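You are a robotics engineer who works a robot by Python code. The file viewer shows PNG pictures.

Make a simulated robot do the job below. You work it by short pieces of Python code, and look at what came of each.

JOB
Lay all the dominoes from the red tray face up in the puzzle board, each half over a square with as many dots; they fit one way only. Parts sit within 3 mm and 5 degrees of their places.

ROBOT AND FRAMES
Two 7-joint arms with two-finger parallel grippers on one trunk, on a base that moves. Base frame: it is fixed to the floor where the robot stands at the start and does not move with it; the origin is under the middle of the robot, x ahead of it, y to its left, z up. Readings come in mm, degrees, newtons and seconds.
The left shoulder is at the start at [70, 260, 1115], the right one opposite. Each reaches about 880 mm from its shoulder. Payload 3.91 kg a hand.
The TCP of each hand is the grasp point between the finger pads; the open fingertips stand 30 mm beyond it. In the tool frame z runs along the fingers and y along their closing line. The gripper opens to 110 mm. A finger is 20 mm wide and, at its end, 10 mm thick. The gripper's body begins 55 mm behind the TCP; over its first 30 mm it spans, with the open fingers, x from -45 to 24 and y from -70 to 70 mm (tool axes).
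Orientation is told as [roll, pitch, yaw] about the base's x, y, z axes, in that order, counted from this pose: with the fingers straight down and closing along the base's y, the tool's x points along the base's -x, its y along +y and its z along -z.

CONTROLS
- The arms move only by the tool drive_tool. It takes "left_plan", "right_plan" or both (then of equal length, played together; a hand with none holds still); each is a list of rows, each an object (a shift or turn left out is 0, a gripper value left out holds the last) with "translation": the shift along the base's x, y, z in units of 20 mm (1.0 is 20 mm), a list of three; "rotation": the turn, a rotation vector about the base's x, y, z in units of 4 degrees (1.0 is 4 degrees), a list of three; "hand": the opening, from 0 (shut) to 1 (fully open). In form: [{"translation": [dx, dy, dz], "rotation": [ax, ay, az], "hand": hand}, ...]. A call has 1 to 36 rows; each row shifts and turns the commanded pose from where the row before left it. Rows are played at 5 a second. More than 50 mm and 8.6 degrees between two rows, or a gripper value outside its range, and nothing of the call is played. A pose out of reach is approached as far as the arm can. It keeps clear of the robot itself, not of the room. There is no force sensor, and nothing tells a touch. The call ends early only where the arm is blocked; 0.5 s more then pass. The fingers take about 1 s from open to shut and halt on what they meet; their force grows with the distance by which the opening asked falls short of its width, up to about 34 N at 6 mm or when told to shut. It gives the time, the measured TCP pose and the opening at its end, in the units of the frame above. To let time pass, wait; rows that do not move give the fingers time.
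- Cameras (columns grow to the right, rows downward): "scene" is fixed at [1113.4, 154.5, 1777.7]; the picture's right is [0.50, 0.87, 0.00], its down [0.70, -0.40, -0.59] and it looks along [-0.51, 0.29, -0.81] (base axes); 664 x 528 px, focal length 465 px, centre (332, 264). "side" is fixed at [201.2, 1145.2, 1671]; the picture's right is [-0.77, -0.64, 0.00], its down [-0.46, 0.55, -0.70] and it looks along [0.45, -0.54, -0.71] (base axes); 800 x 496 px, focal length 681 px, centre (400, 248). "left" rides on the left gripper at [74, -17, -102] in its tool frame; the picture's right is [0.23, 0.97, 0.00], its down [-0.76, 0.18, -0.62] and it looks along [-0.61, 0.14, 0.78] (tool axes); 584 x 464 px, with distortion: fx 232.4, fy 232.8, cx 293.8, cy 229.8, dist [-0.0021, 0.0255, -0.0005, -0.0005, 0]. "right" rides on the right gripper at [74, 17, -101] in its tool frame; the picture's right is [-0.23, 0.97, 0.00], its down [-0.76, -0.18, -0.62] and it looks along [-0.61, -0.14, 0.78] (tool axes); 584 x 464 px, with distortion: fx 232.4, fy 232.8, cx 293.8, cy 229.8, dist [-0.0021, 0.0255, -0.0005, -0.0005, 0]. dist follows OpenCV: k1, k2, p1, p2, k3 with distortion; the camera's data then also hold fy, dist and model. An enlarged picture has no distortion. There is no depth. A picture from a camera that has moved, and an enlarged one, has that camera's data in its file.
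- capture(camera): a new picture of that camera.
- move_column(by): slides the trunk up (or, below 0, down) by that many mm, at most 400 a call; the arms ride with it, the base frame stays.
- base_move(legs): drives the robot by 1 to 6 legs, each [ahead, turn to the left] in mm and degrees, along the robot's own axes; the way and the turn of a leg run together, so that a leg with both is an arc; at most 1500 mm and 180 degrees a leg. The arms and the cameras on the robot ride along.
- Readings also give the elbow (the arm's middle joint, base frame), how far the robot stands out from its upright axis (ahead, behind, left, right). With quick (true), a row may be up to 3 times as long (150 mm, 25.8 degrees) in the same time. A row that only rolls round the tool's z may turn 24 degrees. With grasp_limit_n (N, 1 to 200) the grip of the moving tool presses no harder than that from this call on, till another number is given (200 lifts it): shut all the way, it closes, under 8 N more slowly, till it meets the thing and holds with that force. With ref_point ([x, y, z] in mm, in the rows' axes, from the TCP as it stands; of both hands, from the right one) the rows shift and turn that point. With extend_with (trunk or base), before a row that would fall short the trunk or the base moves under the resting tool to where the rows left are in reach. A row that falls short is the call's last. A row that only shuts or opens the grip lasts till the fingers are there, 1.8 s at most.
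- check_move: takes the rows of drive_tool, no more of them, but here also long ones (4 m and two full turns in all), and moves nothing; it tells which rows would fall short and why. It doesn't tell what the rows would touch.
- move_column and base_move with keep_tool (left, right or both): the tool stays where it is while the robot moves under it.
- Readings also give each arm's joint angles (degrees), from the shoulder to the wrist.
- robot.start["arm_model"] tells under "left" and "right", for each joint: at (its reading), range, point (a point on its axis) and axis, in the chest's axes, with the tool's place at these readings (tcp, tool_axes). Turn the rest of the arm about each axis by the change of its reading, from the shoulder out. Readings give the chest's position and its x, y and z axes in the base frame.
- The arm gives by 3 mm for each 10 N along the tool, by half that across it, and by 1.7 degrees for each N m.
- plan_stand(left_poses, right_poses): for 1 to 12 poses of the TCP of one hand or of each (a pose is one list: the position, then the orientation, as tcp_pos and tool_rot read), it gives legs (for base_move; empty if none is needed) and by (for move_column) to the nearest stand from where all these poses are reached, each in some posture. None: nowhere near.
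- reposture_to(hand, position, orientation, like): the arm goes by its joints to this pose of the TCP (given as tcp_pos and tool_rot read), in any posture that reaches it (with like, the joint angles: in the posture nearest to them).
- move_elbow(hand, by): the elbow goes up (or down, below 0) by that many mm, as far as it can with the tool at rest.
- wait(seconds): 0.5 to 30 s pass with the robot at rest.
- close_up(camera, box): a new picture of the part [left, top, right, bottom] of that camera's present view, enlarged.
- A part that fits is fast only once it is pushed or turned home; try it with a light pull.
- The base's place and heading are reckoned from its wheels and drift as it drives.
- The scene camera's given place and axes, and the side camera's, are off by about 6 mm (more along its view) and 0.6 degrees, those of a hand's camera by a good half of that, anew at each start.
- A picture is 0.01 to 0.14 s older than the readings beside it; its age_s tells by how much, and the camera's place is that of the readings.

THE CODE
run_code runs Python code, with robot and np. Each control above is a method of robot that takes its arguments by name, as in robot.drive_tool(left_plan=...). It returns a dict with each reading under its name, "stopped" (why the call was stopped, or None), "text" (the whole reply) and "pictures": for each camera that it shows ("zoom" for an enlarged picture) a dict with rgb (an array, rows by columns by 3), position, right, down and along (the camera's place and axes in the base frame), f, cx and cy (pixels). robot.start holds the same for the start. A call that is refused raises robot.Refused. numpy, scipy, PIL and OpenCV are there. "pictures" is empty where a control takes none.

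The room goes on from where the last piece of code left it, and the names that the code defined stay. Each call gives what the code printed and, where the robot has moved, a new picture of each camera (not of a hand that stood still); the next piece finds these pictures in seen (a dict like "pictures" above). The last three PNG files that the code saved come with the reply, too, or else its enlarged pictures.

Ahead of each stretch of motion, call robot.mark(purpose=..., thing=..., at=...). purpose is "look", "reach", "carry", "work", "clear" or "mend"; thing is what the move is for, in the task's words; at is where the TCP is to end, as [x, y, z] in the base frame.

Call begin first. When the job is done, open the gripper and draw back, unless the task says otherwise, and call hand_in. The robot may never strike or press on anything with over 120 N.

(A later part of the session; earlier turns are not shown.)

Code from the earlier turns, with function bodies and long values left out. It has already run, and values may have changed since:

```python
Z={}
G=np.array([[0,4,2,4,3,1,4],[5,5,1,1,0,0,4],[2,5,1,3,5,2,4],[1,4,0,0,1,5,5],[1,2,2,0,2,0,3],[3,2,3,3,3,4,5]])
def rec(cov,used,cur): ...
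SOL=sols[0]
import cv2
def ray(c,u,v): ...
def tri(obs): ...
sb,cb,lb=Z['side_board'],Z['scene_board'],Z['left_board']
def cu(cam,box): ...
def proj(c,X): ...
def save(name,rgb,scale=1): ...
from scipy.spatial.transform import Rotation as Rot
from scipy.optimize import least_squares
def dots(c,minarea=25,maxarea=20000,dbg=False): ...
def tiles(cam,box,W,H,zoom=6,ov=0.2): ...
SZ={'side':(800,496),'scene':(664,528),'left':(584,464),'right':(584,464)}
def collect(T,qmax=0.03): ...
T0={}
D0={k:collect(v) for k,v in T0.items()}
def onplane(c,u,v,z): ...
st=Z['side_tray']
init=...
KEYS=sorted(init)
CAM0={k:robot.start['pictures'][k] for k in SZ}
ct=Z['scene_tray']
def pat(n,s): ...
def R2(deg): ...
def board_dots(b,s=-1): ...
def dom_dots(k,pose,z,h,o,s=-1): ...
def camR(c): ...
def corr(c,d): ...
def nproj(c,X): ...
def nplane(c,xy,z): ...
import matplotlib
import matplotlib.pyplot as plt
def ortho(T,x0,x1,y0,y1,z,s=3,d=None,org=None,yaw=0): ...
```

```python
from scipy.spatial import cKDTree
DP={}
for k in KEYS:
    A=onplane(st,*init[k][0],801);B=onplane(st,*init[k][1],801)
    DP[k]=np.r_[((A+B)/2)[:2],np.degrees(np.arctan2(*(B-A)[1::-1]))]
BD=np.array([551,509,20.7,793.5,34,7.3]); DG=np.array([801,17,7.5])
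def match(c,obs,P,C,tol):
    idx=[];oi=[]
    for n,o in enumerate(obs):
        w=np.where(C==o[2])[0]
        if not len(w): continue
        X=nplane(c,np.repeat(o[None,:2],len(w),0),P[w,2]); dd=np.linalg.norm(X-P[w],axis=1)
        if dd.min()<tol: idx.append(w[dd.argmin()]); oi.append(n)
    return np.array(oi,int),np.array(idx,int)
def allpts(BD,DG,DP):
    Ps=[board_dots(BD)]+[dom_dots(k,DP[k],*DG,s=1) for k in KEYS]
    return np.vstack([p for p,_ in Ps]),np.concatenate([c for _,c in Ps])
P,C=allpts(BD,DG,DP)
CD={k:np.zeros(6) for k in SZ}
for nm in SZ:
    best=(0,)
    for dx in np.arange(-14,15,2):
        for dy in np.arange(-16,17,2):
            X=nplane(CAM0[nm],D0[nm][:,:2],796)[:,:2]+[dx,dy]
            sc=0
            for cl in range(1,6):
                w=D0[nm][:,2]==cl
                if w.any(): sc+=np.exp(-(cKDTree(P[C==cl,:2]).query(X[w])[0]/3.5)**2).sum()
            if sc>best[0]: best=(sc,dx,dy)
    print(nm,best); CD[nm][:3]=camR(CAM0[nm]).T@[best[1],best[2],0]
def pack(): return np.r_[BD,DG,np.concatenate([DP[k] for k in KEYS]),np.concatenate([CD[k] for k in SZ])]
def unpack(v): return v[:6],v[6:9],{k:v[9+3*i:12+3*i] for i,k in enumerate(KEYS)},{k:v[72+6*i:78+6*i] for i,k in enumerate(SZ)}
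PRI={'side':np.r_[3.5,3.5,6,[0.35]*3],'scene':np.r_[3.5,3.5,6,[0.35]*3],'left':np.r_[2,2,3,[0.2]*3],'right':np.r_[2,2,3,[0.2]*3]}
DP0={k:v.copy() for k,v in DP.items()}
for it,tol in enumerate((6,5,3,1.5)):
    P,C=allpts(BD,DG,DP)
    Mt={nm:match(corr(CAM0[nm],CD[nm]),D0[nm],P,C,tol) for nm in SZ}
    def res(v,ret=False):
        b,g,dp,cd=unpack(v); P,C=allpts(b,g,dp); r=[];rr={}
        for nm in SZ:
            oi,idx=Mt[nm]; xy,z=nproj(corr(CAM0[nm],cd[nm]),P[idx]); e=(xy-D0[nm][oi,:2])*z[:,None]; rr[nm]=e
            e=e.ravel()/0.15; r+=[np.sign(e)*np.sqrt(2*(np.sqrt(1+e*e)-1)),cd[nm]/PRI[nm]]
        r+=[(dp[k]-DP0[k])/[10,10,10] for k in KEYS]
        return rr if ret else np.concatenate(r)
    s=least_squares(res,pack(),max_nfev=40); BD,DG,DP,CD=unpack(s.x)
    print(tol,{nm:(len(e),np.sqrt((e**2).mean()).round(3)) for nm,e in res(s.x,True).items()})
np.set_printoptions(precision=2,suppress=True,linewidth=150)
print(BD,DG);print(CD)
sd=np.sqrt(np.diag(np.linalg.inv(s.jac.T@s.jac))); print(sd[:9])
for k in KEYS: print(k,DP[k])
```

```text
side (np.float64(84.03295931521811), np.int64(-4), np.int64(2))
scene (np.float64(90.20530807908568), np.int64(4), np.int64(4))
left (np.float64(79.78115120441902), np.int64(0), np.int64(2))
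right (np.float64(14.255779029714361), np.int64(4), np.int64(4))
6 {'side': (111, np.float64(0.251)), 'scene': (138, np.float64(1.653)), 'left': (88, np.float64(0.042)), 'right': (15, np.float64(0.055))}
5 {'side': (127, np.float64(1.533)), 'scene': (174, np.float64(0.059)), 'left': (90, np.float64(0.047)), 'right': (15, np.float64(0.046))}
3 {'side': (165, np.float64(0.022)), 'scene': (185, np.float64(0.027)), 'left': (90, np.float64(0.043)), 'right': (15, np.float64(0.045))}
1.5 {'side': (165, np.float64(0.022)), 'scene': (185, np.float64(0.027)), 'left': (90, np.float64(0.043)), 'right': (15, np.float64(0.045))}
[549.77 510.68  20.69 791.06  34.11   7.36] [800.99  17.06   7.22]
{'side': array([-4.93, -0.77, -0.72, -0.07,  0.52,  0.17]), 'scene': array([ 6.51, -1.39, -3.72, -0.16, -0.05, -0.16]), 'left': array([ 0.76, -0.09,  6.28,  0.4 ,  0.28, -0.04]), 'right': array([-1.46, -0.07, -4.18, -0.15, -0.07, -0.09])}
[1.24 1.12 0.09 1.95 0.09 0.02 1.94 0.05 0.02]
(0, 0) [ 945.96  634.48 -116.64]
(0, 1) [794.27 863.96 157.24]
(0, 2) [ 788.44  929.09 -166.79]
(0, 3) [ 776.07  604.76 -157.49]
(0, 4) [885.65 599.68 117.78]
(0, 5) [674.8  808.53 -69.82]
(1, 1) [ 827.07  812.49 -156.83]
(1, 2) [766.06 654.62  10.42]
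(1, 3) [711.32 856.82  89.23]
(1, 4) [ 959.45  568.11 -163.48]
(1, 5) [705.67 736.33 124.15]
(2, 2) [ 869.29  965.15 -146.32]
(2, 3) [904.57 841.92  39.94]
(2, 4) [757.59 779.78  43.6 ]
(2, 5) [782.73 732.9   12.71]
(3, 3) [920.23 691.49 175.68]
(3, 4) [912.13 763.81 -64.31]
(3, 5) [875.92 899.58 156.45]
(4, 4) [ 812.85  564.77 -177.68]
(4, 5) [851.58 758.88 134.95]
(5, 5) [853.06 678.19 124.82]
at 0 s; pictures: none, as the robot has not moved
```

```python
def rect(T,d,O,U,V,u0,u1,v0,v1,s=10):
    us=np.arange(u0,u1,1/s)+0.5/s; vs=np.arange(v0,v1,1/s)+0.5/s
    A,B=np.meshgrid(us,vs); P=np.array(O)+A.ravel()[:,None]*U+B.ravel()[:,None]*V
    out=np.zeros(A.shape+(3,),np.uint8); best=np.full(A.shape,-1.0)
    for c in T:
        cc=corr(c,d)
        uv=proj(cc,P).reshape(A.shape+(2,)).astype(np.float32); H,W=c['rgb'].shape[:2]
        m=np.minimum(np.minimum(uv[...,0],W-uv[...,0]),np.minimum(uv[...,1],H-uv[...,1]))
        im=cv2.remap(c['rgb'],uv[...,0]-0.5,uv[...,1]-0.5,cv2.INTER_CUBIC)
        w=(m>best)&(m>0); out[w]=im[w]; best[w]=m[w]
    return out
def ticks(im,u0,v0,s,step=5,gain=1.3):
    im=np.clip(im*gain,0,255).astype(np.uint8).copy(); H,W=im.shape[:2]
    for u in range(int(np.ceil(u0)),int(u0+W/s)+1):
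        x=int(round((u-u0)*s)); L=14 if u%step==0 else 6
        cv2.line(im,(x,0),(x,L),(255,255,0),1)
        if u%step==0: cv2.putText(im,str(u),(x-8,27),0,0.4,(255,255,0),1)
    for v in range(int(np.ceil(v0)),int(v0+H/s)+1):
        y=int(round((v-v0)*s)); L=14 if v%step==0 else 6
        cv2.line(im,(0,y),(L,y),(255,255,0),1)
        if v%step==0: cv2.putText(im,str(v),(16,y+4),0,0.4,(255,255,0),1)
    return im
def ax(yaw): t=np.radians(yaw); return np.array([np.cos(t),np.sin(t),0]),np.array([-np.sin(t),np.cos(t),0])
k=(2,3); U,V=ax(DP[k][2]); O=np.r_[DP[k][:2],DG[0]]
ims=[ticks(rect(T0[n],CD[n],O,U,-V,-40,40,-30,25,14),-40,-30,14) for n in ('side','scene')]
save('a.png',np.vstack(ims))
U,V=ax(BD[2]); O=np.r_[BD[:2],BD[3]+4]+U*0.5*BD[4]
ims=[ticks(rect(T0[n],CD[n],O,V,U,-25,25,-25,25,12),-25,-25,12) for n in ('side','scene','left','right')]
save('b.png',np.vstack([np.hstack(ims[:2]),np.hstack(ims[2:])]))
```

```text
at 0 s; pictures: a.png, b.png
```

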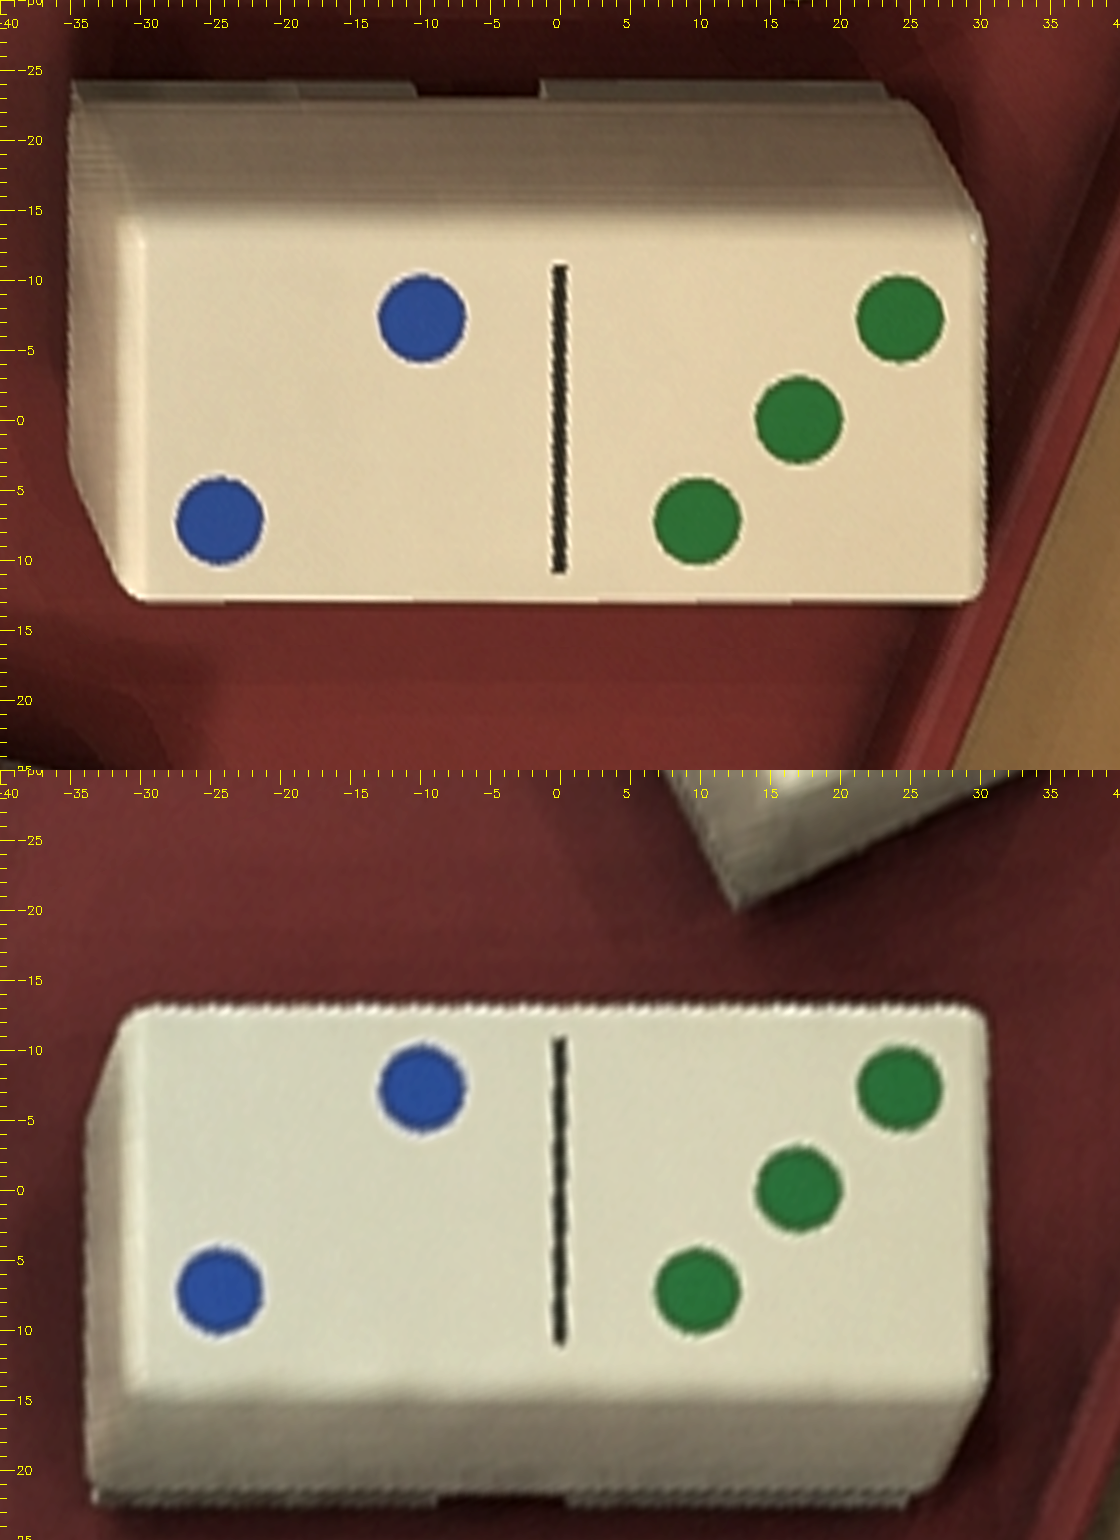

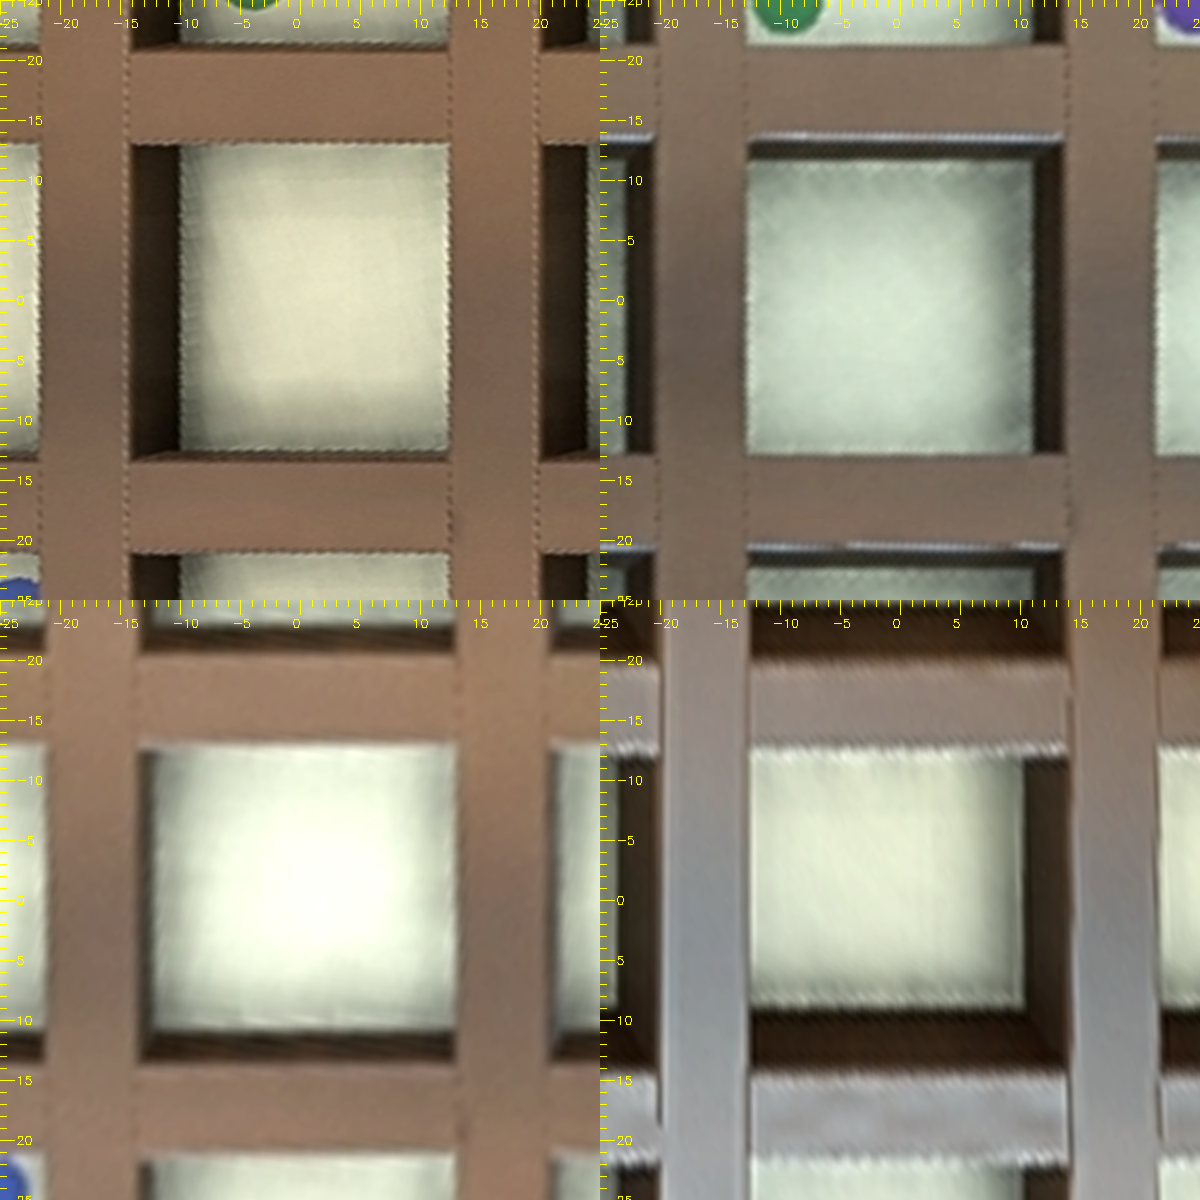

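```python
k=(2,3); U,V=ax(DP[k][2]); O=np.r_[DP[k][:2],DG[0]]; Dn=np.array([0,0,-1.])
ims=[ticks(rect(T0['side'],CD['side'],O+V*w,U,Dn,-40,40,-4,24,14),-40,-4,14,gain=2) for w in (14,12.5)]
ims+=[ticks(rect(T0['scene'],CD['scene'],O-V*w,U,Dn,-40,40,-4,24,14),-40,-4,14,gain=2) for w in (12.5,)]
save('a.png',np.vstack(ims))
f1=cu('left',[110,140,250,280]); f2=cu('left',[340,190,480,320]); 
save('b.png',np.hstack([f1['rgb'][:460],f2['rgb'][:460]]),1.3)
f3=cu('side',[560,170,693,285]); f4=cu('scene',[265,80,365,160])
save('c.png',np.hstack([f3['rgb'][:490],f4['rgb'][:490]]))
```

```text
at 0 s; pictures: a.png, b.png, c.png
```

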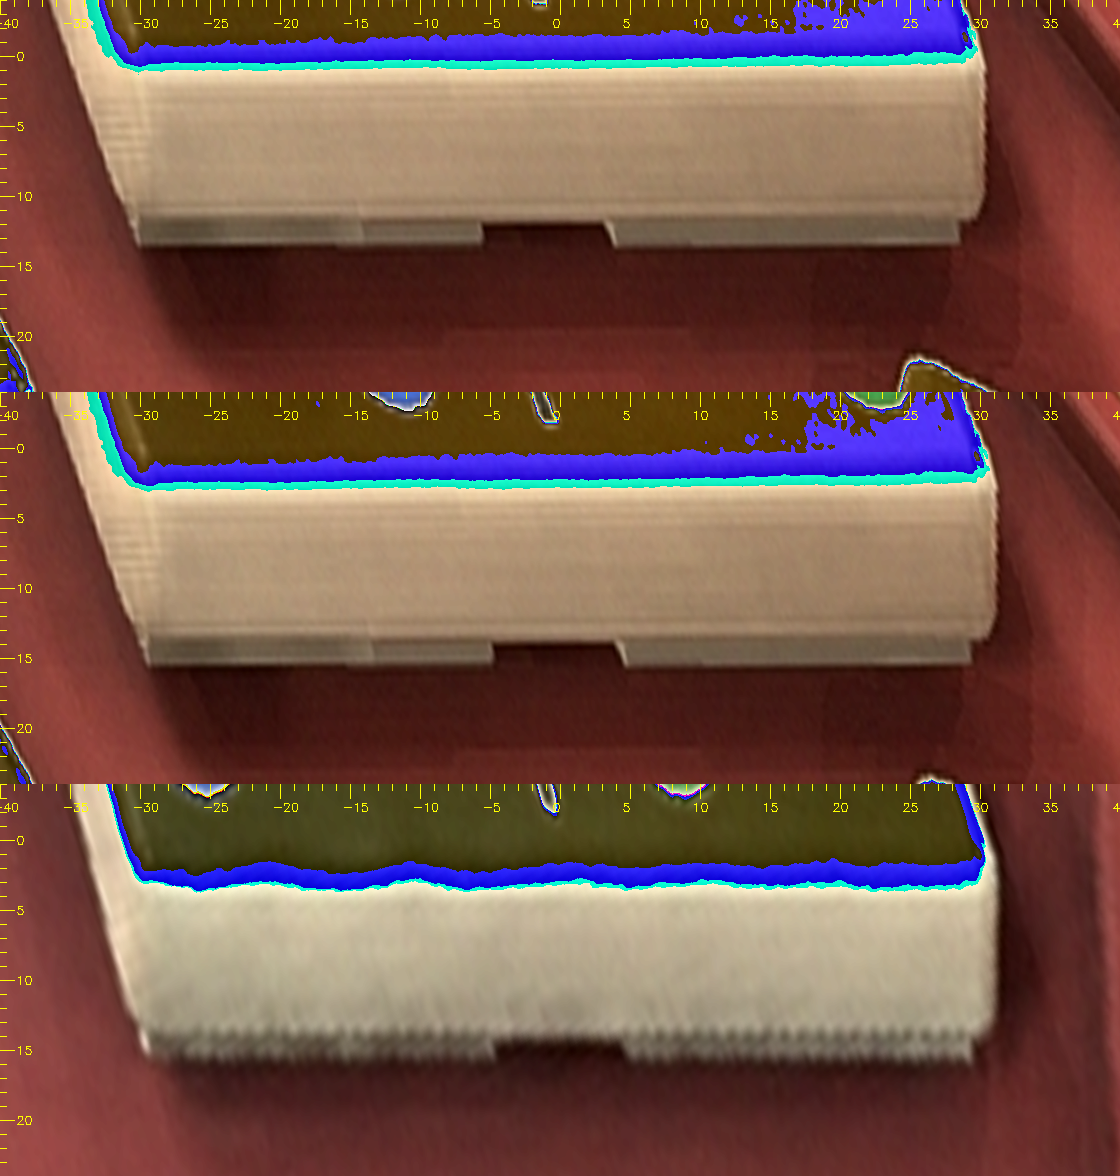

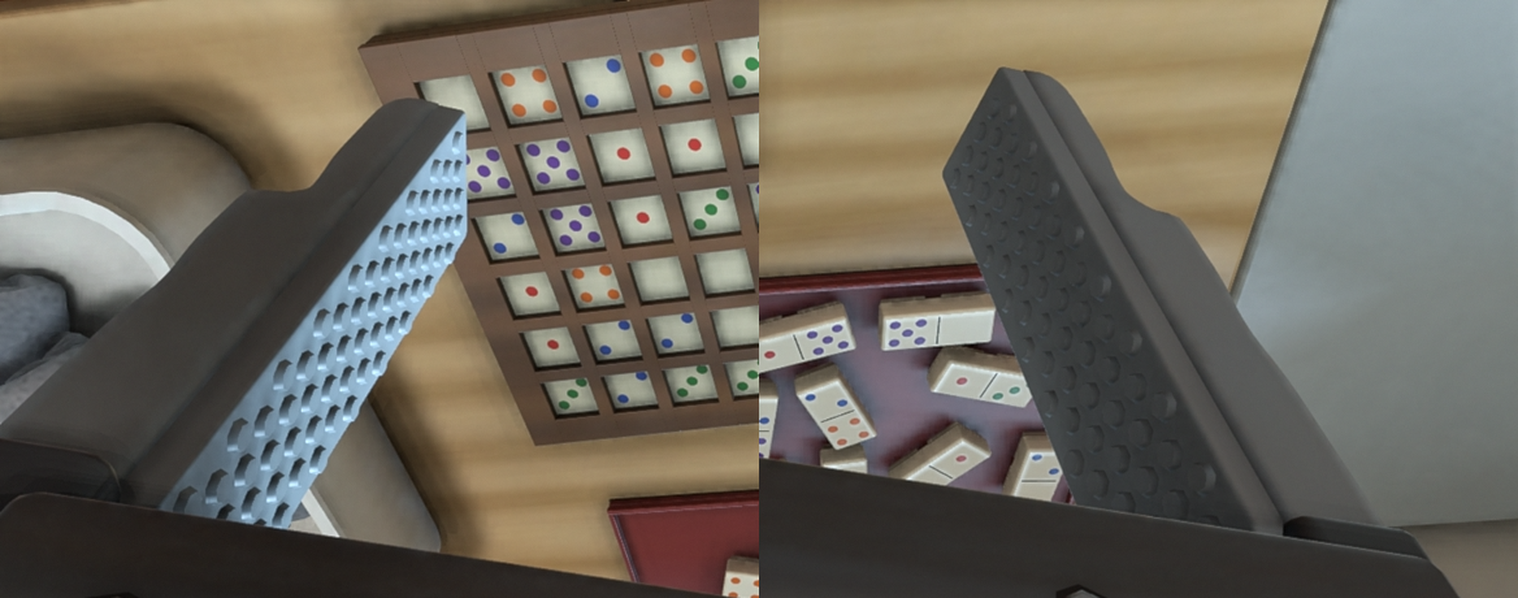

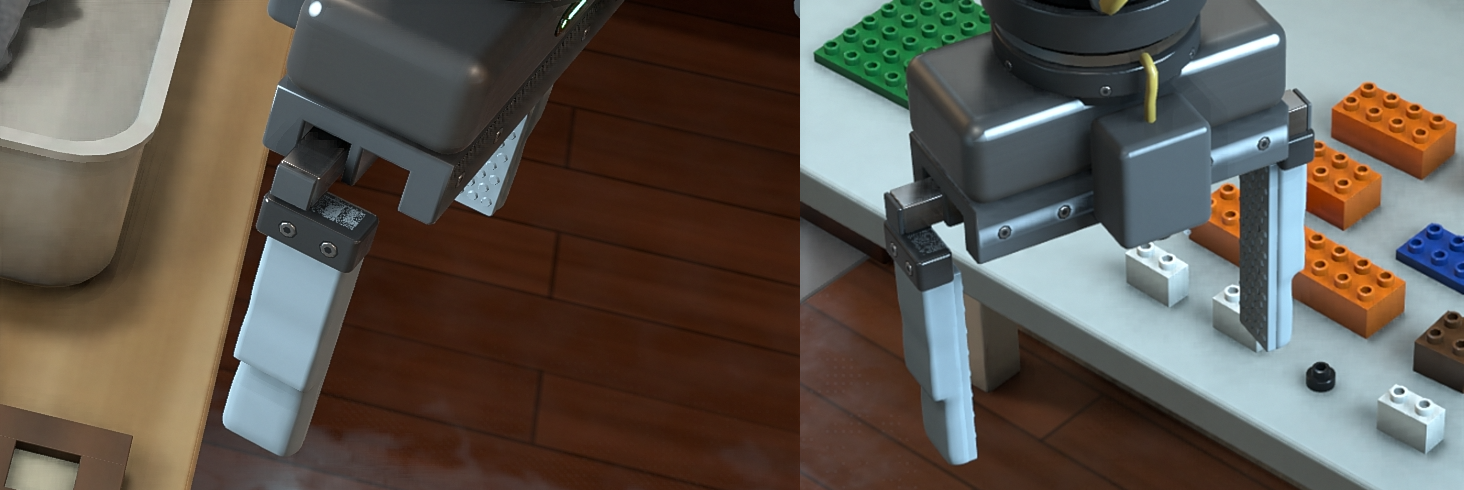

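```python
cS=corr(CAM0['scene'],CD['scene']); cD=corr(CAM0['side'],CD['side']); cL=corr(CAM0['left'],CD['left']); cR=corr(CAM0['right'],CD['right'])
def uv(X,a=20): return (np.array(X)[:2]@R2(a)).round(0)
for nm,c,u,v,z in [('table near-left corner',cS,389,176,782),('table near-left corner L',cL,486,90,782),('table far-left',cS,612,298,782),('table far-left side',cD,38,426,782),('edge',cS,0,524,782),('edge side',cD,530,494,782),('edge side2',cD,640,20,782),
   ('blue corner',cS,196,67,740),('blue edge',cS,385,180,740),('blue leg foot',cS,231,182,0),('blue edge L',cL,522,0,740),('blue edge L',cL,432,250,740),('leg foot L',cL,355,93,0),('leg foot R',cR,497,25,0)]:
    X=onplane(c,u,v,z); print(nm,X.round(0),uv(X))
print('leg',tri([(cL,355,93),(cR,497,25)]))
poses=[[*DP[k][:2],826,0,0,0] for k in [(2,2),(1,4),(0,0),(3,5),(2,3),(0,2),(0,5)]]+[[430,580,835,0,0,0],[510,380,835,0,0,0],[670,440,835,0,0,0]]
r=robot.plan_stand(left_poses=[[float(x) for x in p] for p in poses]); print(r['text'])
r=robot.plan_stand(right_poses=[[float(x) for x in p] for p in poses]); print(r['text'])
a=cu('scene',[0,0,330,400]); b=cu('side',[560,0,800,496]); c=cu('scene',[150,0,664,330])
```

```text
table near-left corner [286. 839. 782.] [556. 691.]
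table near-left corner L [276. 844. 782.] [548. 698.]
table far-left [ 932. 1081.  782.] [1246.  697.]
table far-left side [ 929. 1088.  782.] [1245.  704.]
edge [ 705. -325.  782.] [ 551. -547.]
edge side [323. 721. 782.] [550. 567.]
edge side2 [ 800. -613.  782.] [ 542. -849.]
blue corner [-649.  547.  740.] [-423.  736.]
blue edge [260. 846. 740.] [534. 706.]
blue leg foot [-751.  600.   -0.] [-500.  821.]
blue edge L [176. 837. 740.] [451. 727.]
blue edge L [ 643. 1013.  740.] [951. 732.]
leg foot L [388. 838.   0.] [651. 654.]
leg foot R [391. 822.   0.] [648. 639.]
leg (array([393.51, 847.78, -40.71]), [2.1, 2.1])
legs: [[0.0, 45.0], [530.3, 0.0], [0.0, -60.0]]
by: 200.0
legs: [[0.0, 56.3], [540.8, 0.0], [0.0, 33.7]]
by: 200.0
at 0 s; pictures: scene, side, 049_zoom.png, 050_zoom.png, 051_zoom.png
```

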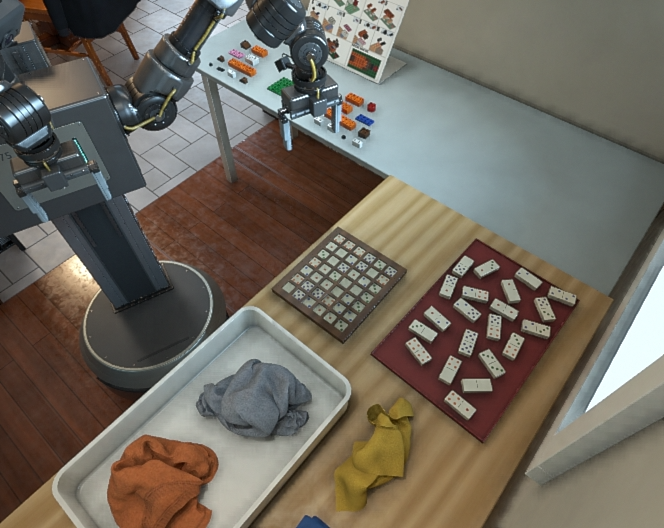

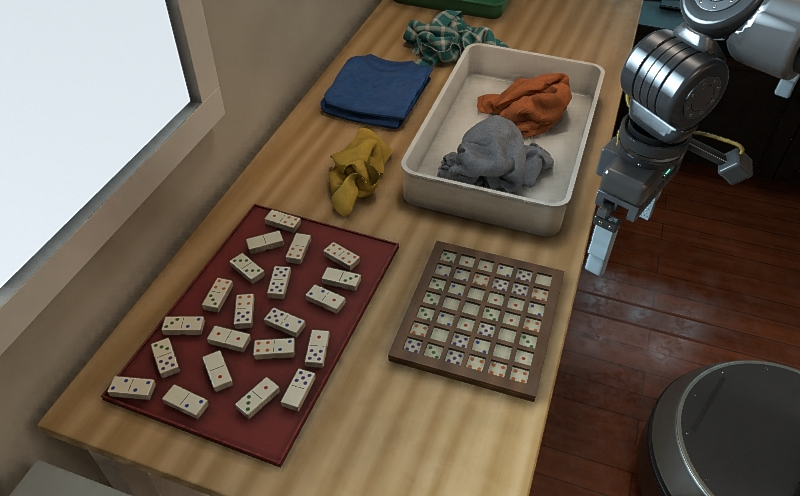

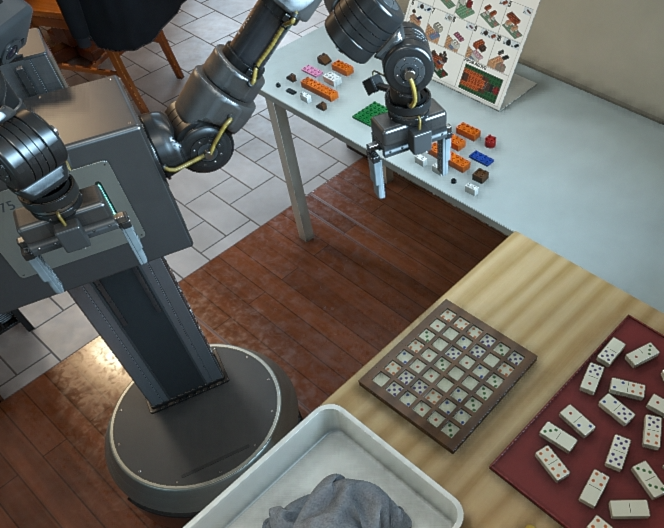

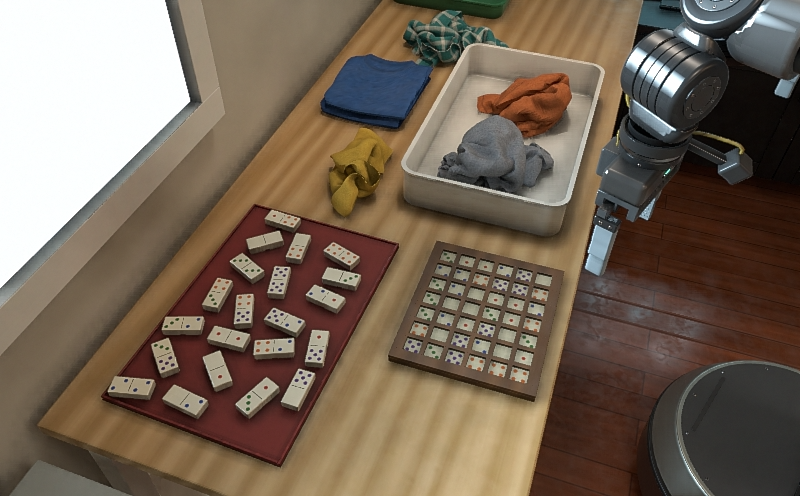

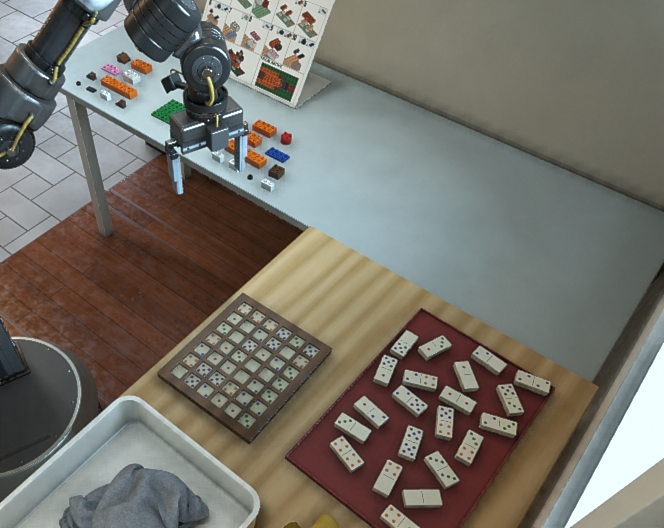

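```python
AM=robot.start['arm_model']
def rotm(a,t):
    K=np.array([[0,-a[2],a[1]],[a[2],0,-a[0]],[-a[1],a[0],0]]); return np.eye(3)+np.sin(t)*K+(1-np.cos(t))*K@K
def fk(q,side='left',full=False):
    m=AM[side]; R=np.eye(3); t=np.zeros(3); pts=[];axs=[]
    for i in range(7):
        a=np.array(m['axis'][i]);a=a/np.linalg.norm(a); p=np.array(m['point'][i])
        pts.append(R@p+t); axs.append(R@a)
        Ri=rotm(a,np.radians(q[i]-m['at'][i])); t=R@(p-Ri@p)+t; R=R@Ri
    P=R@np.array(m['tcp'])+t; T=R@np.array(m['tool_axes']).T
    return (P,T,np.array(pts),np.array(axs)) if full else (P,T)
P,T,pts,axs=fk(np.zeros(7),full=True); print(P,T); print(pts); print(axs)
# reach with the tool straight down
rg=np.array(AM['left']['range'])
def ikpos(target,q0,side='left',w=0.02):
    rg=np.array(AM[side]['range'])
    def f(q):
        P,T=fk(np.r_[q,0],side); return np.r_[P-target,300*(T[:,2]-[0,0,-1]),w*(q-q0[:6])]
    s=least_squares(f,np.clip(q0[:6],rg[:6,0]+3.1,rg[:6,1]-3.1),bounds=(rg[:6,0]+3,rg[:6,1]-3)); return np.r_[s.x,0],np.linalg.norm(s.fun[:6])
q0=np.array(AM['left']['at'])
for dz in (-400,-290,-200,-150):
    for az in (-30,0,30,60):
        q=q0.copy(); last=None
        for r in range(400,900,10):
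            q,e=ikpos(np.array([70+r*np.cos(np.radians(az)),260+r*np.sin(np.radians(az)),dz]),q)
            if e>1: break
            last=(r,q.round(0))
        print(dz,az,last)
a=cu('scene',[0,40,200,240]); b=cu('scene',[50,190,250,390]); save('a.png',np.hstack([a['rgb'],b['rgb']])); Z['ch']=a; Z['col']=b
```

```text
[  69.77  260.18 -877.95] [[-1. -0. -0.]
 [-0.  1.  0.]
 [ 0.  0. -1.]]
[[  69.9   187.5     0.1 ]
 [  69.9   259.9     0.1 ]
 [  69.92  259.95 -113.41]
 [ 100.86  260.01 -378.3 ]
 [  69.82  260.16 -610.45]
 [  69.79  260.12 -687.95]
 [  69.78  260.14 -742.95]]
[[ 0. -1. -0.]
 [ 1. -0.  0.]
 [ 0. -0.  1.]
 [ 0. -1. -0.]
 [ 1.  0. -0.]
 [ 0. -1. -0.]
 [ 0. -0.  1.]]
-400 -30 None
-400 0 None
-400 30 None
-400 60 (650, array([ 51.,  57.,  27.,   6., -26., -74.,   0.]))
-290 -30 None
-290 0 None
-290 30 (570, array([-63., 143.,  10.,  75., -31.,  34.,   0.]))
-290 60 (640, array([-63., 121., -14.,  50., -16.,  52.,   0.]))
-200 -30 None
-200 0 (400, array([-62., 144.,  61., 118., -69.,  14.,   0.]))
-200 30 (610, array([-62., 144.,  19.,  58., -52.,  46.,   0.]))
-200 60 (670, array([-63., 123., -14.,  34., -25.,  69.,   0.]))
-150 -30 None
-150 0 (420, array([-61., 144.,  69., 112., -78.,  20.,   0.]))
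-150 30 (610, array([-63., 144.,  32.,  47., -74.,  43.,   0.]))
-150 60 (680, array([-63., 124., -19.,  26., -19.,  79.,   0.]))
at 0 s; pictures: a.png
```

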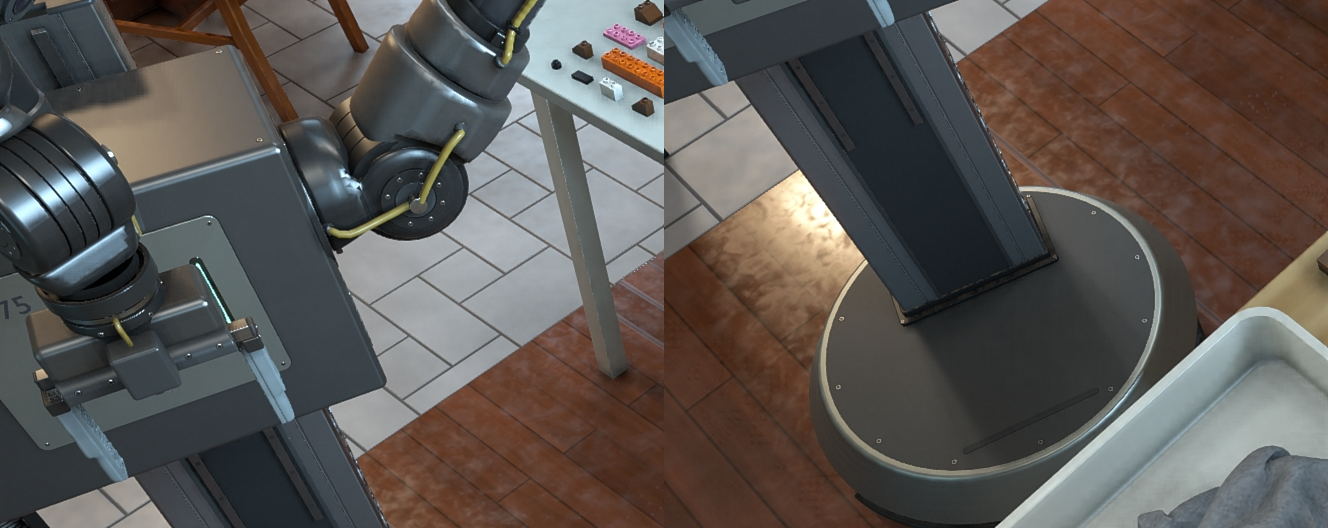

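```python
ch=corr(Z['ch'],CD['scene']); co=corr(Z['col'],CD['scene'])
for y in (165,175,185):
    for nm,u,v in (('top front',279,146),('bottom front',385,385),('top back',234,45)):
        p,d=ray(ch,u,v); print(y,nm,(p+d*(y-p[1])/d[1]).round(0))
for z in (200,250,300,350):
    print(z,onplane(co,904-664,323,z).round(0),onplane(co,1056-664,260,z).round(0), onplane(co,1035-664,196,z).round(0))
rng=np.random.default_rng(0)
def ikall(target,side='left',n=25):
    rg=np.array(AM[side]['range']); out=[]
    for _ in range(n):
        q,e=ikpos(target,rng.uniform(rg[:,0],rg[:,1]),side,w=0.002)
        if e<1:
            mg=np.minimum(q-rg[:,0],rg[:,1]-q)[[0,1,2,4,5]].min(); out.append((mg,q))
    return sorted(out,key=lambda x:-x[0])
for dz in (-490,-390,-290):
    for az in (-30,0,40,70):
        for r in (250,450,640):
            o=ikall(np.array([70+r*np.cos(np.radians(az)),260+r*np.sin(np.radians(az)),dz]),n=8)
            print(dz,az,r,len(o),[(round(m),q[:6].round(0).astype(int).tolist()) for m,q in o[:2]])
```

```text
165 top front [ 771.  165. 1576.]
165 bottom front [ 756.  165. 1470.]
165 top back [ 773.  165. 1607.]
175 top front [ 129.  175. 1195.]
175 bottom front [ 86. 175. 893.]
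175 top back [ 134.  175. 1282.]
185 top front [-513.  185.  813.]
185 bottom front [-585.  185.  315.]
185 top back [-505.  185.  958.]
200 [ -94. -121.  200.] [-90. 110. 200.] [-224.  120.  200.]
250 [ -56. -112.  250.] [-52. 112. 250.] [-181.  122.  250.]
300 [ -18. -103.  300.] [-14. 113. 300.] [-139.  123.  300.]
350 [ 21. -94. 350.] [ 25. 115. 350.] [-96. 124. 350.]
-490 -30 250 2 [(3, [61, 17, -109, 120, -81, -38]), (3, [60, 18, -108, 120, -81, -38])]
-490 -30 450 2 [(5, [62, 4, -92, 77, -79, -26]), (3, [61, 4, -89, 76, -81, -28])]
-490 -30 640 0 []
-490 0 250 5 [(18, [65, 40, -111, 121, -66, -35]), (4, [-7, -19, 26, 122, -40, -111])]
-490 0 450 2 [(22, [81, 26, -125, 84, -50, -4]), (13, [65, 31, -91, 79, -71, -18])]
-490 0 640 0 []
-490 40 250 8 [(32, [61, 71, -115, 122, -47, -33]), (19, [20, 70, -60, 121, -65, -35])]
-490 40 450 6 [(33, [69, 65, -109, 83, -51, -4]), (23, [75, 9, 119, 81, 61, -10])]
-490 40 640 0 []
-490 70 250 7 [(58, [21, 88, -89, 122, -26, -31]), (57, [-5, 88, -62, 122, -27, -31])]
-490 70 450 6 [(49, [22, 89, -77, 86, -35, 2]), (46, [-19, 87, -33, 85, -38, 1])]
-490 70 640 0 []
-390 -30 250 1 [(11, [95, 1, -136, 137, -51, -27])]
-390 -30 450 0 []
-390 -30 640 0 []
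-390 0 250 3 [(7, [96, 30, -140, 137, -51, -27]), (3, [99, 28, -144, 137, -46, -27])]
-390 0 450 5 [(10, [81, 34, -102, 93, -74, -8]), (3, [76, 34, -91, 92, -81, -12])]
-390 0 640 2 [(22, [56, 1, 2, 37, -15, -93]), (21, [55, 0, 0, 38, 1, -94])]
-390 40 250 4 [(13, [95, 8, 134, 137, 53, -27]), (10, [57, 78, -88, 137, -74, -26])]
-390 40 450 5 [(17, [80, 73, -103, 95, -67, -5]), (3, [-63, 127, 6, 99, -27, 8])]
-390 40 640 0 []
-390 70 250 5 [(45, [6, 102, -67, 136, -33, -28]), (37, [51, 101, -101, 137, -47, -27])]
-390 70 450 4 [(29, [64, 100, -100, 96, -55, 1]), (27, [95, 40, 120, 96, 56, 0])]
-390 70 640 5 [(40, [37, 67, 36, 5, -44, -71]), (40, [37, 67, 36, 5, -44, -71])]
-290 -30 250 0 []
-290 -30 450 2 [(24, [105, 2, -117, 104, -60, 8]), (8, [96, 5, -104, 102, -76, 3])]
-290 -30 640 0 []
-290 0 250 0 []
-290 0 450 1 [(3, [93, 36, -101, 101, -81, 1])]
-290 0 640 6 [(18, [80, 7, -10, 5, -66, -78]), (18, [80, 7, -10, 5, -66, -78])]
-290 40 250 0 []
-290 40 450 5 [(16, [-43, 131, -5, 106, -31, 15]), (3, [126, 24, 144, 107, 17, 16])]
-290 40 640 5 [(18, [76, 46, -1, 5, -66, -78]), (9, [59, 38, 34, 34, -55, -106])]
-290 70 250 0 []
-290 70 450 5 [(31, [26, 111, -61, 105, -53, 10]), (27, [111, 37, 107, 104, 57, 9])]
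-290 70 640 6 [(18, [53, 73, 24, 5, -66, -78]), (7, [-59, 116, -42, 49, 21, 52])]
at 0 s; pictures: none, as the robot has not moved
```

```python
import time
RG=np.array(AM['left']['range']); MID=RG.mean(1); HALF=(RG[:,1]-RG[:,0])/2
def ikm(target,q0,iters=40):
    q=q0.copy()
    for it in range(iters):
        P,T,pts,axs=fk(np.r_[q[:6],0],full=True)
        J=np.zeros((5,6))
        J[:3]=np.cross(axs[:6],P-pts[:6]).T; J[3:]=300*np.cross(axs[:6],T[:,2]).T[:2]
        J*=np.pi/180
        e=np.r_[target-P,-300*T[:2,2]]
        Ji=J.T@np.linalg.inv(J@J.T+0.02*np.eye(5))
        g=np.exp(-(q[:6]-RG[:6,0])/10)-np.exp(-(RG[:6,1]-q[:6])/10); g[3]=0
        g=g/(np.abs(g).sum()+1e-9)*(6 if it<iters-6 else 0)
        dq=Ji@e; dq*=min(1,12/(np.abs(dq).max()+1e-9))
        q[:6]=np.clip(q[:6]+dq+g-Ji@(J@g),RG[:6,0]-15,RG[:6,1]+15); q[3]=max(q[3],10)
    P,T=fk(np.r_[q[:6],0]); err=np.linalg.norm(np.r_[target-P,300*T[:2,2]])
    mg=np.minimum(q-RG[:,0],RG[:,1]-q)[:6].min()
    return q,(mg if err<1.5 else -20)
t0=time.time()
xs=np.arange(-100,701,50); ys=np.arange(-350,701,50); MAPS={}
for dz in (-600,-540,-490,-440,-390):
    Mp=np.full((len(xs),len(ys)),-20.)
    for i,x in enumerate(xs):
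        for j,y in enumerate(ys):
            if np.linalg.norm([x,y,dz+190])>690: continue
            Mp[i,j]=ikm(np.array([70+x,260+y,dz]),np.array([65,65,-109,90,-51,-4,0.]),25)[1]
    MAPS[dz]=Mp
print(time.time()-t0)
for dz in (-540,-440):
    print(dz); print('     '+' '.join(f'{y:4d}' for y in ys))
    for i,x in enumerate(xs): print(f'{x:4d} '+' '.join(f'{m:4.0f}' for m in MAPS[dz][i]))
```

```text
17.379300117492676
-540
     -350 -300 -250 -200 -150 -100  -50    0   50  100  150  200  250  300  350  400  450  500  550  600  650  700
-100  -14  -11  -10  -10   18   19   18   17   18   19   23   27   33   40   48   48   49   49   39  -20  -20  -20
 -50  -11   -8   -5   -6   -8   17   15   15   15   17   20   25   31   37   45   53   53   54   45  -20  -20  -20
   0   -7   -4   -0    0   -1   -4   -5   14   14   16   20   24   30   37   45   54   58   60   47  -20  -20  -20
  50   -4    1    5    6    6    7   11   15   15   17   20   25   31   37   45   55   60   63   45  -20  -20  -20
 100   -0    5   10   11   13   14   18   17   17   19   23   27   33   40   48   57   62   60   39  -20  -20  -20
 150    3    8   14   16   17   19   22   21   21   23   26   31   36   43   51   54   54   52   29  -20  -20  -20
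 200    5   11   17   19   20   22   24   26   26   28   31   36   41   46   47   48   47   46   10  -20  -20  -20
 250    6   13   19   21   23   24   26   28   31   33   36   38   40   42   42   43   43   32  -20  -20  -20  -20
 300    7   14   21   23   24   26   27   29   30   32   34   36   37   38   39   39   39   10  -20  -20  -20  -20
 350    5   13   21   24   25   27   28   29   30   32   33   34   35   36   37   37   15  -20  -20  -20  -20  -20
 400    1   11   19   24   26   27   28   29   30   31   32   33   34   34   35   17  -20  -20  -20  -20  -20  -20
 450  -10    4   15   23   26   27   28   29   30   31   31   32   33   33   14  -20  -20  -20  -20  -20  -20  -20
 500  -20  -20    3   16   24   26   27   28   29   30   30   30   20    4  -20  -20  -20  -20  -20  -20  -20  -20
 550  -20  -20  -20  -20    1   18   22   26   24   17   13   -4  -20  -20  -20  -20  -20  -20  -20  -20  -20  -20
 600  -20  -20  -20  -20  -20  -20  -20  -20  -20  -20  -20  -20  -20  -20  -20  -20  -20  -20  -20  -20  -20  -20
 650  -20  -20  -20  -20  -20  -20  -20  -20  -20  -20  -20  -20  -20  -20  -20  -20  -20  -20  -20  -20  -20  -20
 700  -20  -20  -20  -20  -20  -20  -20  -20  -20  -20  -20  -20  -20  -20  -20  -20  -20  -20  -20  -20  -20  -20
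-440
     -350 -300 -250 -200 -150 -100  -50    0   50  100  150  200  250  300  350  400  450  500  550  600  650  700
-100  -20  -20  -20  -12   -2    1   -1   -3   -4   -1    5   11   17   22   19   18   15   10   -7  -20  -20  -20
 -50  -20  -20  -20  -20  -20   -6   -4   -5   -6   -3    3    8   15   22   31   31   30   29   27   39  -20  -20
   0  -20  -20  -15  -15  -20  -20  -13   -5   -5   -2    2    8   14   22   30   39   40   41   43   48  -20  -20
  50  -13  -10   -7   -6   -6  -12  -20  -20   -8   -2    3    8   15   22   31   40   45   48   52   44  -20  -20
 100   -7   -3   -0    3    4   -1   -4   -5   -3    0    5   11   17   25   33   43   48   51   49   35  -20  -20
 150   -3    2    7   12    9    4    1    1    2    5    9   14   21   28   37   43   42   41   38   20  -20  -20
 200    1    7   12   17   15   11    8    7    8   11   15   20   26   33   34   35   35   34   33    8  -20  -20
 250    4   10   16   20   21   18   15   15   15   18   21   26   27   29   30   30   30   30   28  -20  -20  -20
 300    6   13   19   22   22   23   23   23   23   24   25   25   26   27   28   28   28   29    9  -20  -20  -20
 350    7   14   20   23   23   24   24   24   24   25   25   25   26   26   27   27   27   17  -20  -20  -20  -20
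 400    6   13   20   23   24   24   25   25   25   25   25   26   26   26   26   26   25   -6  -20  -20  -20  -20
 450    1   11   19   23   24   24   25   25   25   25   25   26   26   26   26   23   -5  -20  -20  -20  -20  -20
 500   -9    4   14   21   23   24   24   25   25   25   25   25   25   25   16  -12  -20  -20  -20  -20  -20  -20
 550  -20  -20    3   14   21   22   23   24   24   24   24   23   19   -3  -20  -20  -20  -20  -20  -20  -20  -20
 600  -20  -20  -20  -20   -5    8   18   21   20   12    2  -11  -20  -20  -20  -20  -20  -20  -20  -20  -20  -20
 650  -20  -20  -20  -20  -20  -20  -20  -20  -20  -20  -20  -20  -20  -20  -20  -20  -20  -20  -20  -20  -20  -20
 700  -20  -20  -20  -20  -20  -20  -20  -20  -20  -20  -20  -20  -20  -20  -20  -20  -20  -20  -20  -20  -20  -20
at 0 s; pictures: none, as the robot has not moved
```

```python
from scipy.interpolate import RegularGridInterpolator as RGI
def cell(i,j): return BD[:2]+R2(BD[2])@np.array([(i-2.5)*BD[4],(j-3)*BD[4]])
TG={}
for n,(a,b) in enumerate(SOL):
    if G[a]>G[b]: a,b=b,a
    A,B=cell(*a),cell(*b); TG[(int(G[a]),int(G[b]))]=dict(name=chr(65+n),cells=(a,b),pose=np.r_[(A+B)/2,np.degrees(np.arctan2(*(B-A)[1::-1]))])
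PT=np.array([DP[k][:2] for k in KEYS]+[TG[k]['pose'][:2] for k in KEYS])
F=RGI((np.array(sorted(MAPS)),xs,ys),np.array([MAPS[d] for d in sorted(MAPS)]),bounds_error=False,fill_value=-20)
out=[]
for side,sg in (('left',1),('right',-1)):
  for H in (1275,1315,1355):
    for u in range(380,561,20):
        for v in range(0,520,20):
            if np.hypot(u-650,v-645)<284+30+50: continue
            pos=R2(20)@[u,v]
            for hd in range(-80,121,5):
                colc=(np.array([[-45,125],[-45,-125],[-200,125],[-200,-125]])@R2(hd-20).T)+[u,v]
                cl=550-colc[:,0].max()
                if cl<70: continue
                L=(PT-pos)@R2(hd); L[:,1]*=sg
                S=L-[70,260]; r=np.hypot(np.linalg.norm(S,axis=1),H-826-190).max()
                if r>668: continue
                dch=np.hypot(np.maximum(L[:,0]-150,0),np.maximum(np.abs(L[:,1])-180,0)).min()
                m=min(F(np.c_[np.full(21,826-H),S[21:]]).min(),F(np.c_[np.full(21,876-H),S[21:]]).min())
                az=np.degrees(np.arctan2(S[:21,1],S[:21,0]))
                out.append((side,H,u,v,hd,round(m),round(r),round(dch),round(cl),round(az.min()),round(az.max())))
print(len(out))
for side in ('left','right'):
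    o=[x for x in out if x[0]==side]
    o.sort(key=lambda x:-min(x[5]*5,x[7]*0.6,(688-x[6])*2))
    for x in o[:14]: print(x)
```

```text
939
('left', 1355, 380, 380, -25, 4, 666, 12, 113, 8, 56)
('left', 1355, 380, 400, -30, 3, 657, 11, 103, 12, 62)
('left', 1355, 380, 340, -20, 0, 666, 16, 124, 6, 53)
('left', 1355, 400, 360, -20, 1, 660, 0, 104, 2, 52)
('left', 1355, 400, 380, -25, 1, 651, 0, 93, 6, 57)
('left', 1355, 420, 360, -15, 2, 665, 0, 95, -5, 44)
('left', 1355, 440, 340, -10, 0, 661, 0, 86, -10, 40)
('left', 1315, 380, 380, -20, -1, 665, 27, 124, 2, 49)
('left', 1315, 380, 400, -25, -1, 656, 26, 113, 6, 54)
('left', 1315, 420, 360, -10, -1, 666, 8, 106, -11, 37)
('left', 1355, 380, 360, -25, -1, 657, 15, 113, 10, 59)
('left', 1355, 420, 320, -10, -1, 666, 0, 106, -7, 42)
('left', 1355, 420, 340, -15, -1, 655, 0, 95, -3, 47)
('left', 1355, 420, 360, -20, -1, 646, 0, 84, 0, 52)
('right', 1315, 400, 380, 75, -17, 661, 0, 73, 12, 66)
('right', 1275, 380, 320, 85, -18, 657, 20, 76, 21, 74)
('right', 1275, 380, 300, 85, -19, 668, 16, 76, 19, 71)
('right', 1275, 380, 340, 80, -19, 662, 17, 84, 16, 68)
('right', 1275, 380, 400, 70, -19, 667, 10, 103, 10, 60)
('right', 1275, 400, 340, 75, -19, 665, 0, 73, 8, 60)
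('right', 1275, 400, 360, 75, -19, 654, 2, 73, 10, 63)
('right', 1275, 400, 380, 70, -19, 662, 3, 83, 5, 58)
('right', 1275, 400, 380, 75, -19, 644, 0, 73, 12, 66)
('right', 1275, 380, 340, 85, -20, 647, 17, 76, 23, 76)
('right', 1275, 380, 360, 80, -20, 652, 13, 84, 19, 71)
('right', 1275, 380, 360, 85, -20, 638, 25, 76, 26, 78)
('right', 1275, 380, 380, 75, -20, 659, 10, 93, 14, 65)
('right', 1275, 380, 380, 80, -20, 643, 23, 84, 21, 73)
at 0 s; pictures: none, as the robot has not moved
```

```python
S=robot.start
def row(d,rot=(0,0,0),hand=None):
    r={'translation':[float(x)/20 for x in d],'rotation':[float(x)/4 for x in rot]}
    if hand is not None: r['hand']=float(hand)
    return r
p0=np.array(S['left_tcp_pos'])
def chk(pts,rots=None):
    rows=[];p=p0
    for i,q in enumerate(pts):
        rows.append(row(np.array(q)-p,(0,0,0 if rots is None else rots[i]))); p=np.array(q,float)
    return robot.check_move(left_plan=rows)
r=chk([[70+300,260+250,1115-490],[70+560,260+200,1115-490],[70+600,260+200,1115-490]]); print(r.keys()); print(r['text'])
r=chk([[70+300,260+250,1115-490],[70+200,260+0,1115-490],[70+150,260-100,1115-490],[70+100,260-100,1115-490]]); print(r['text'])
r=chk([[70+300,260+250,1115-440],[70+200,260+50,1115-440],[70+150,260,1115-440],[70+100,260,1115-440]]); print(r['text'])
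```

```text
dict_keys(['stopped', 'text', 'left hand would fall short', 'pictures'])
left hand would fall short: row 1, 2, 3 (row 1: joint 1 at its end (1 is at the shoulder); short by 69.0 mm and 0.0 degrees; the last pose is in reach with the trunk moved by -50.0 mm; with extend_with the robot looks for a place from which the rows are in reach)
left hand would fall short: row 1, 2, 3, 4 (row 1: joint 1 at its end (1 is at the shoulder); short by 69.0 mm and 0.0 degrees; another posture of the arm reaches the last pose; with extend_with the robot looks for a place from which the rows are in reach)
left hand would fall short: row 1, 2, 3, 4 (row 1: joint 1 at its end (1 is at the shoulder); short by 20.0 mm and 0.0 degrees; the last pose is in reach with the trunk moved by 50.0 mm; with extend_with the robot looks for a place from which the rows are in reach)
at 0 s; pictures: scene, side
```

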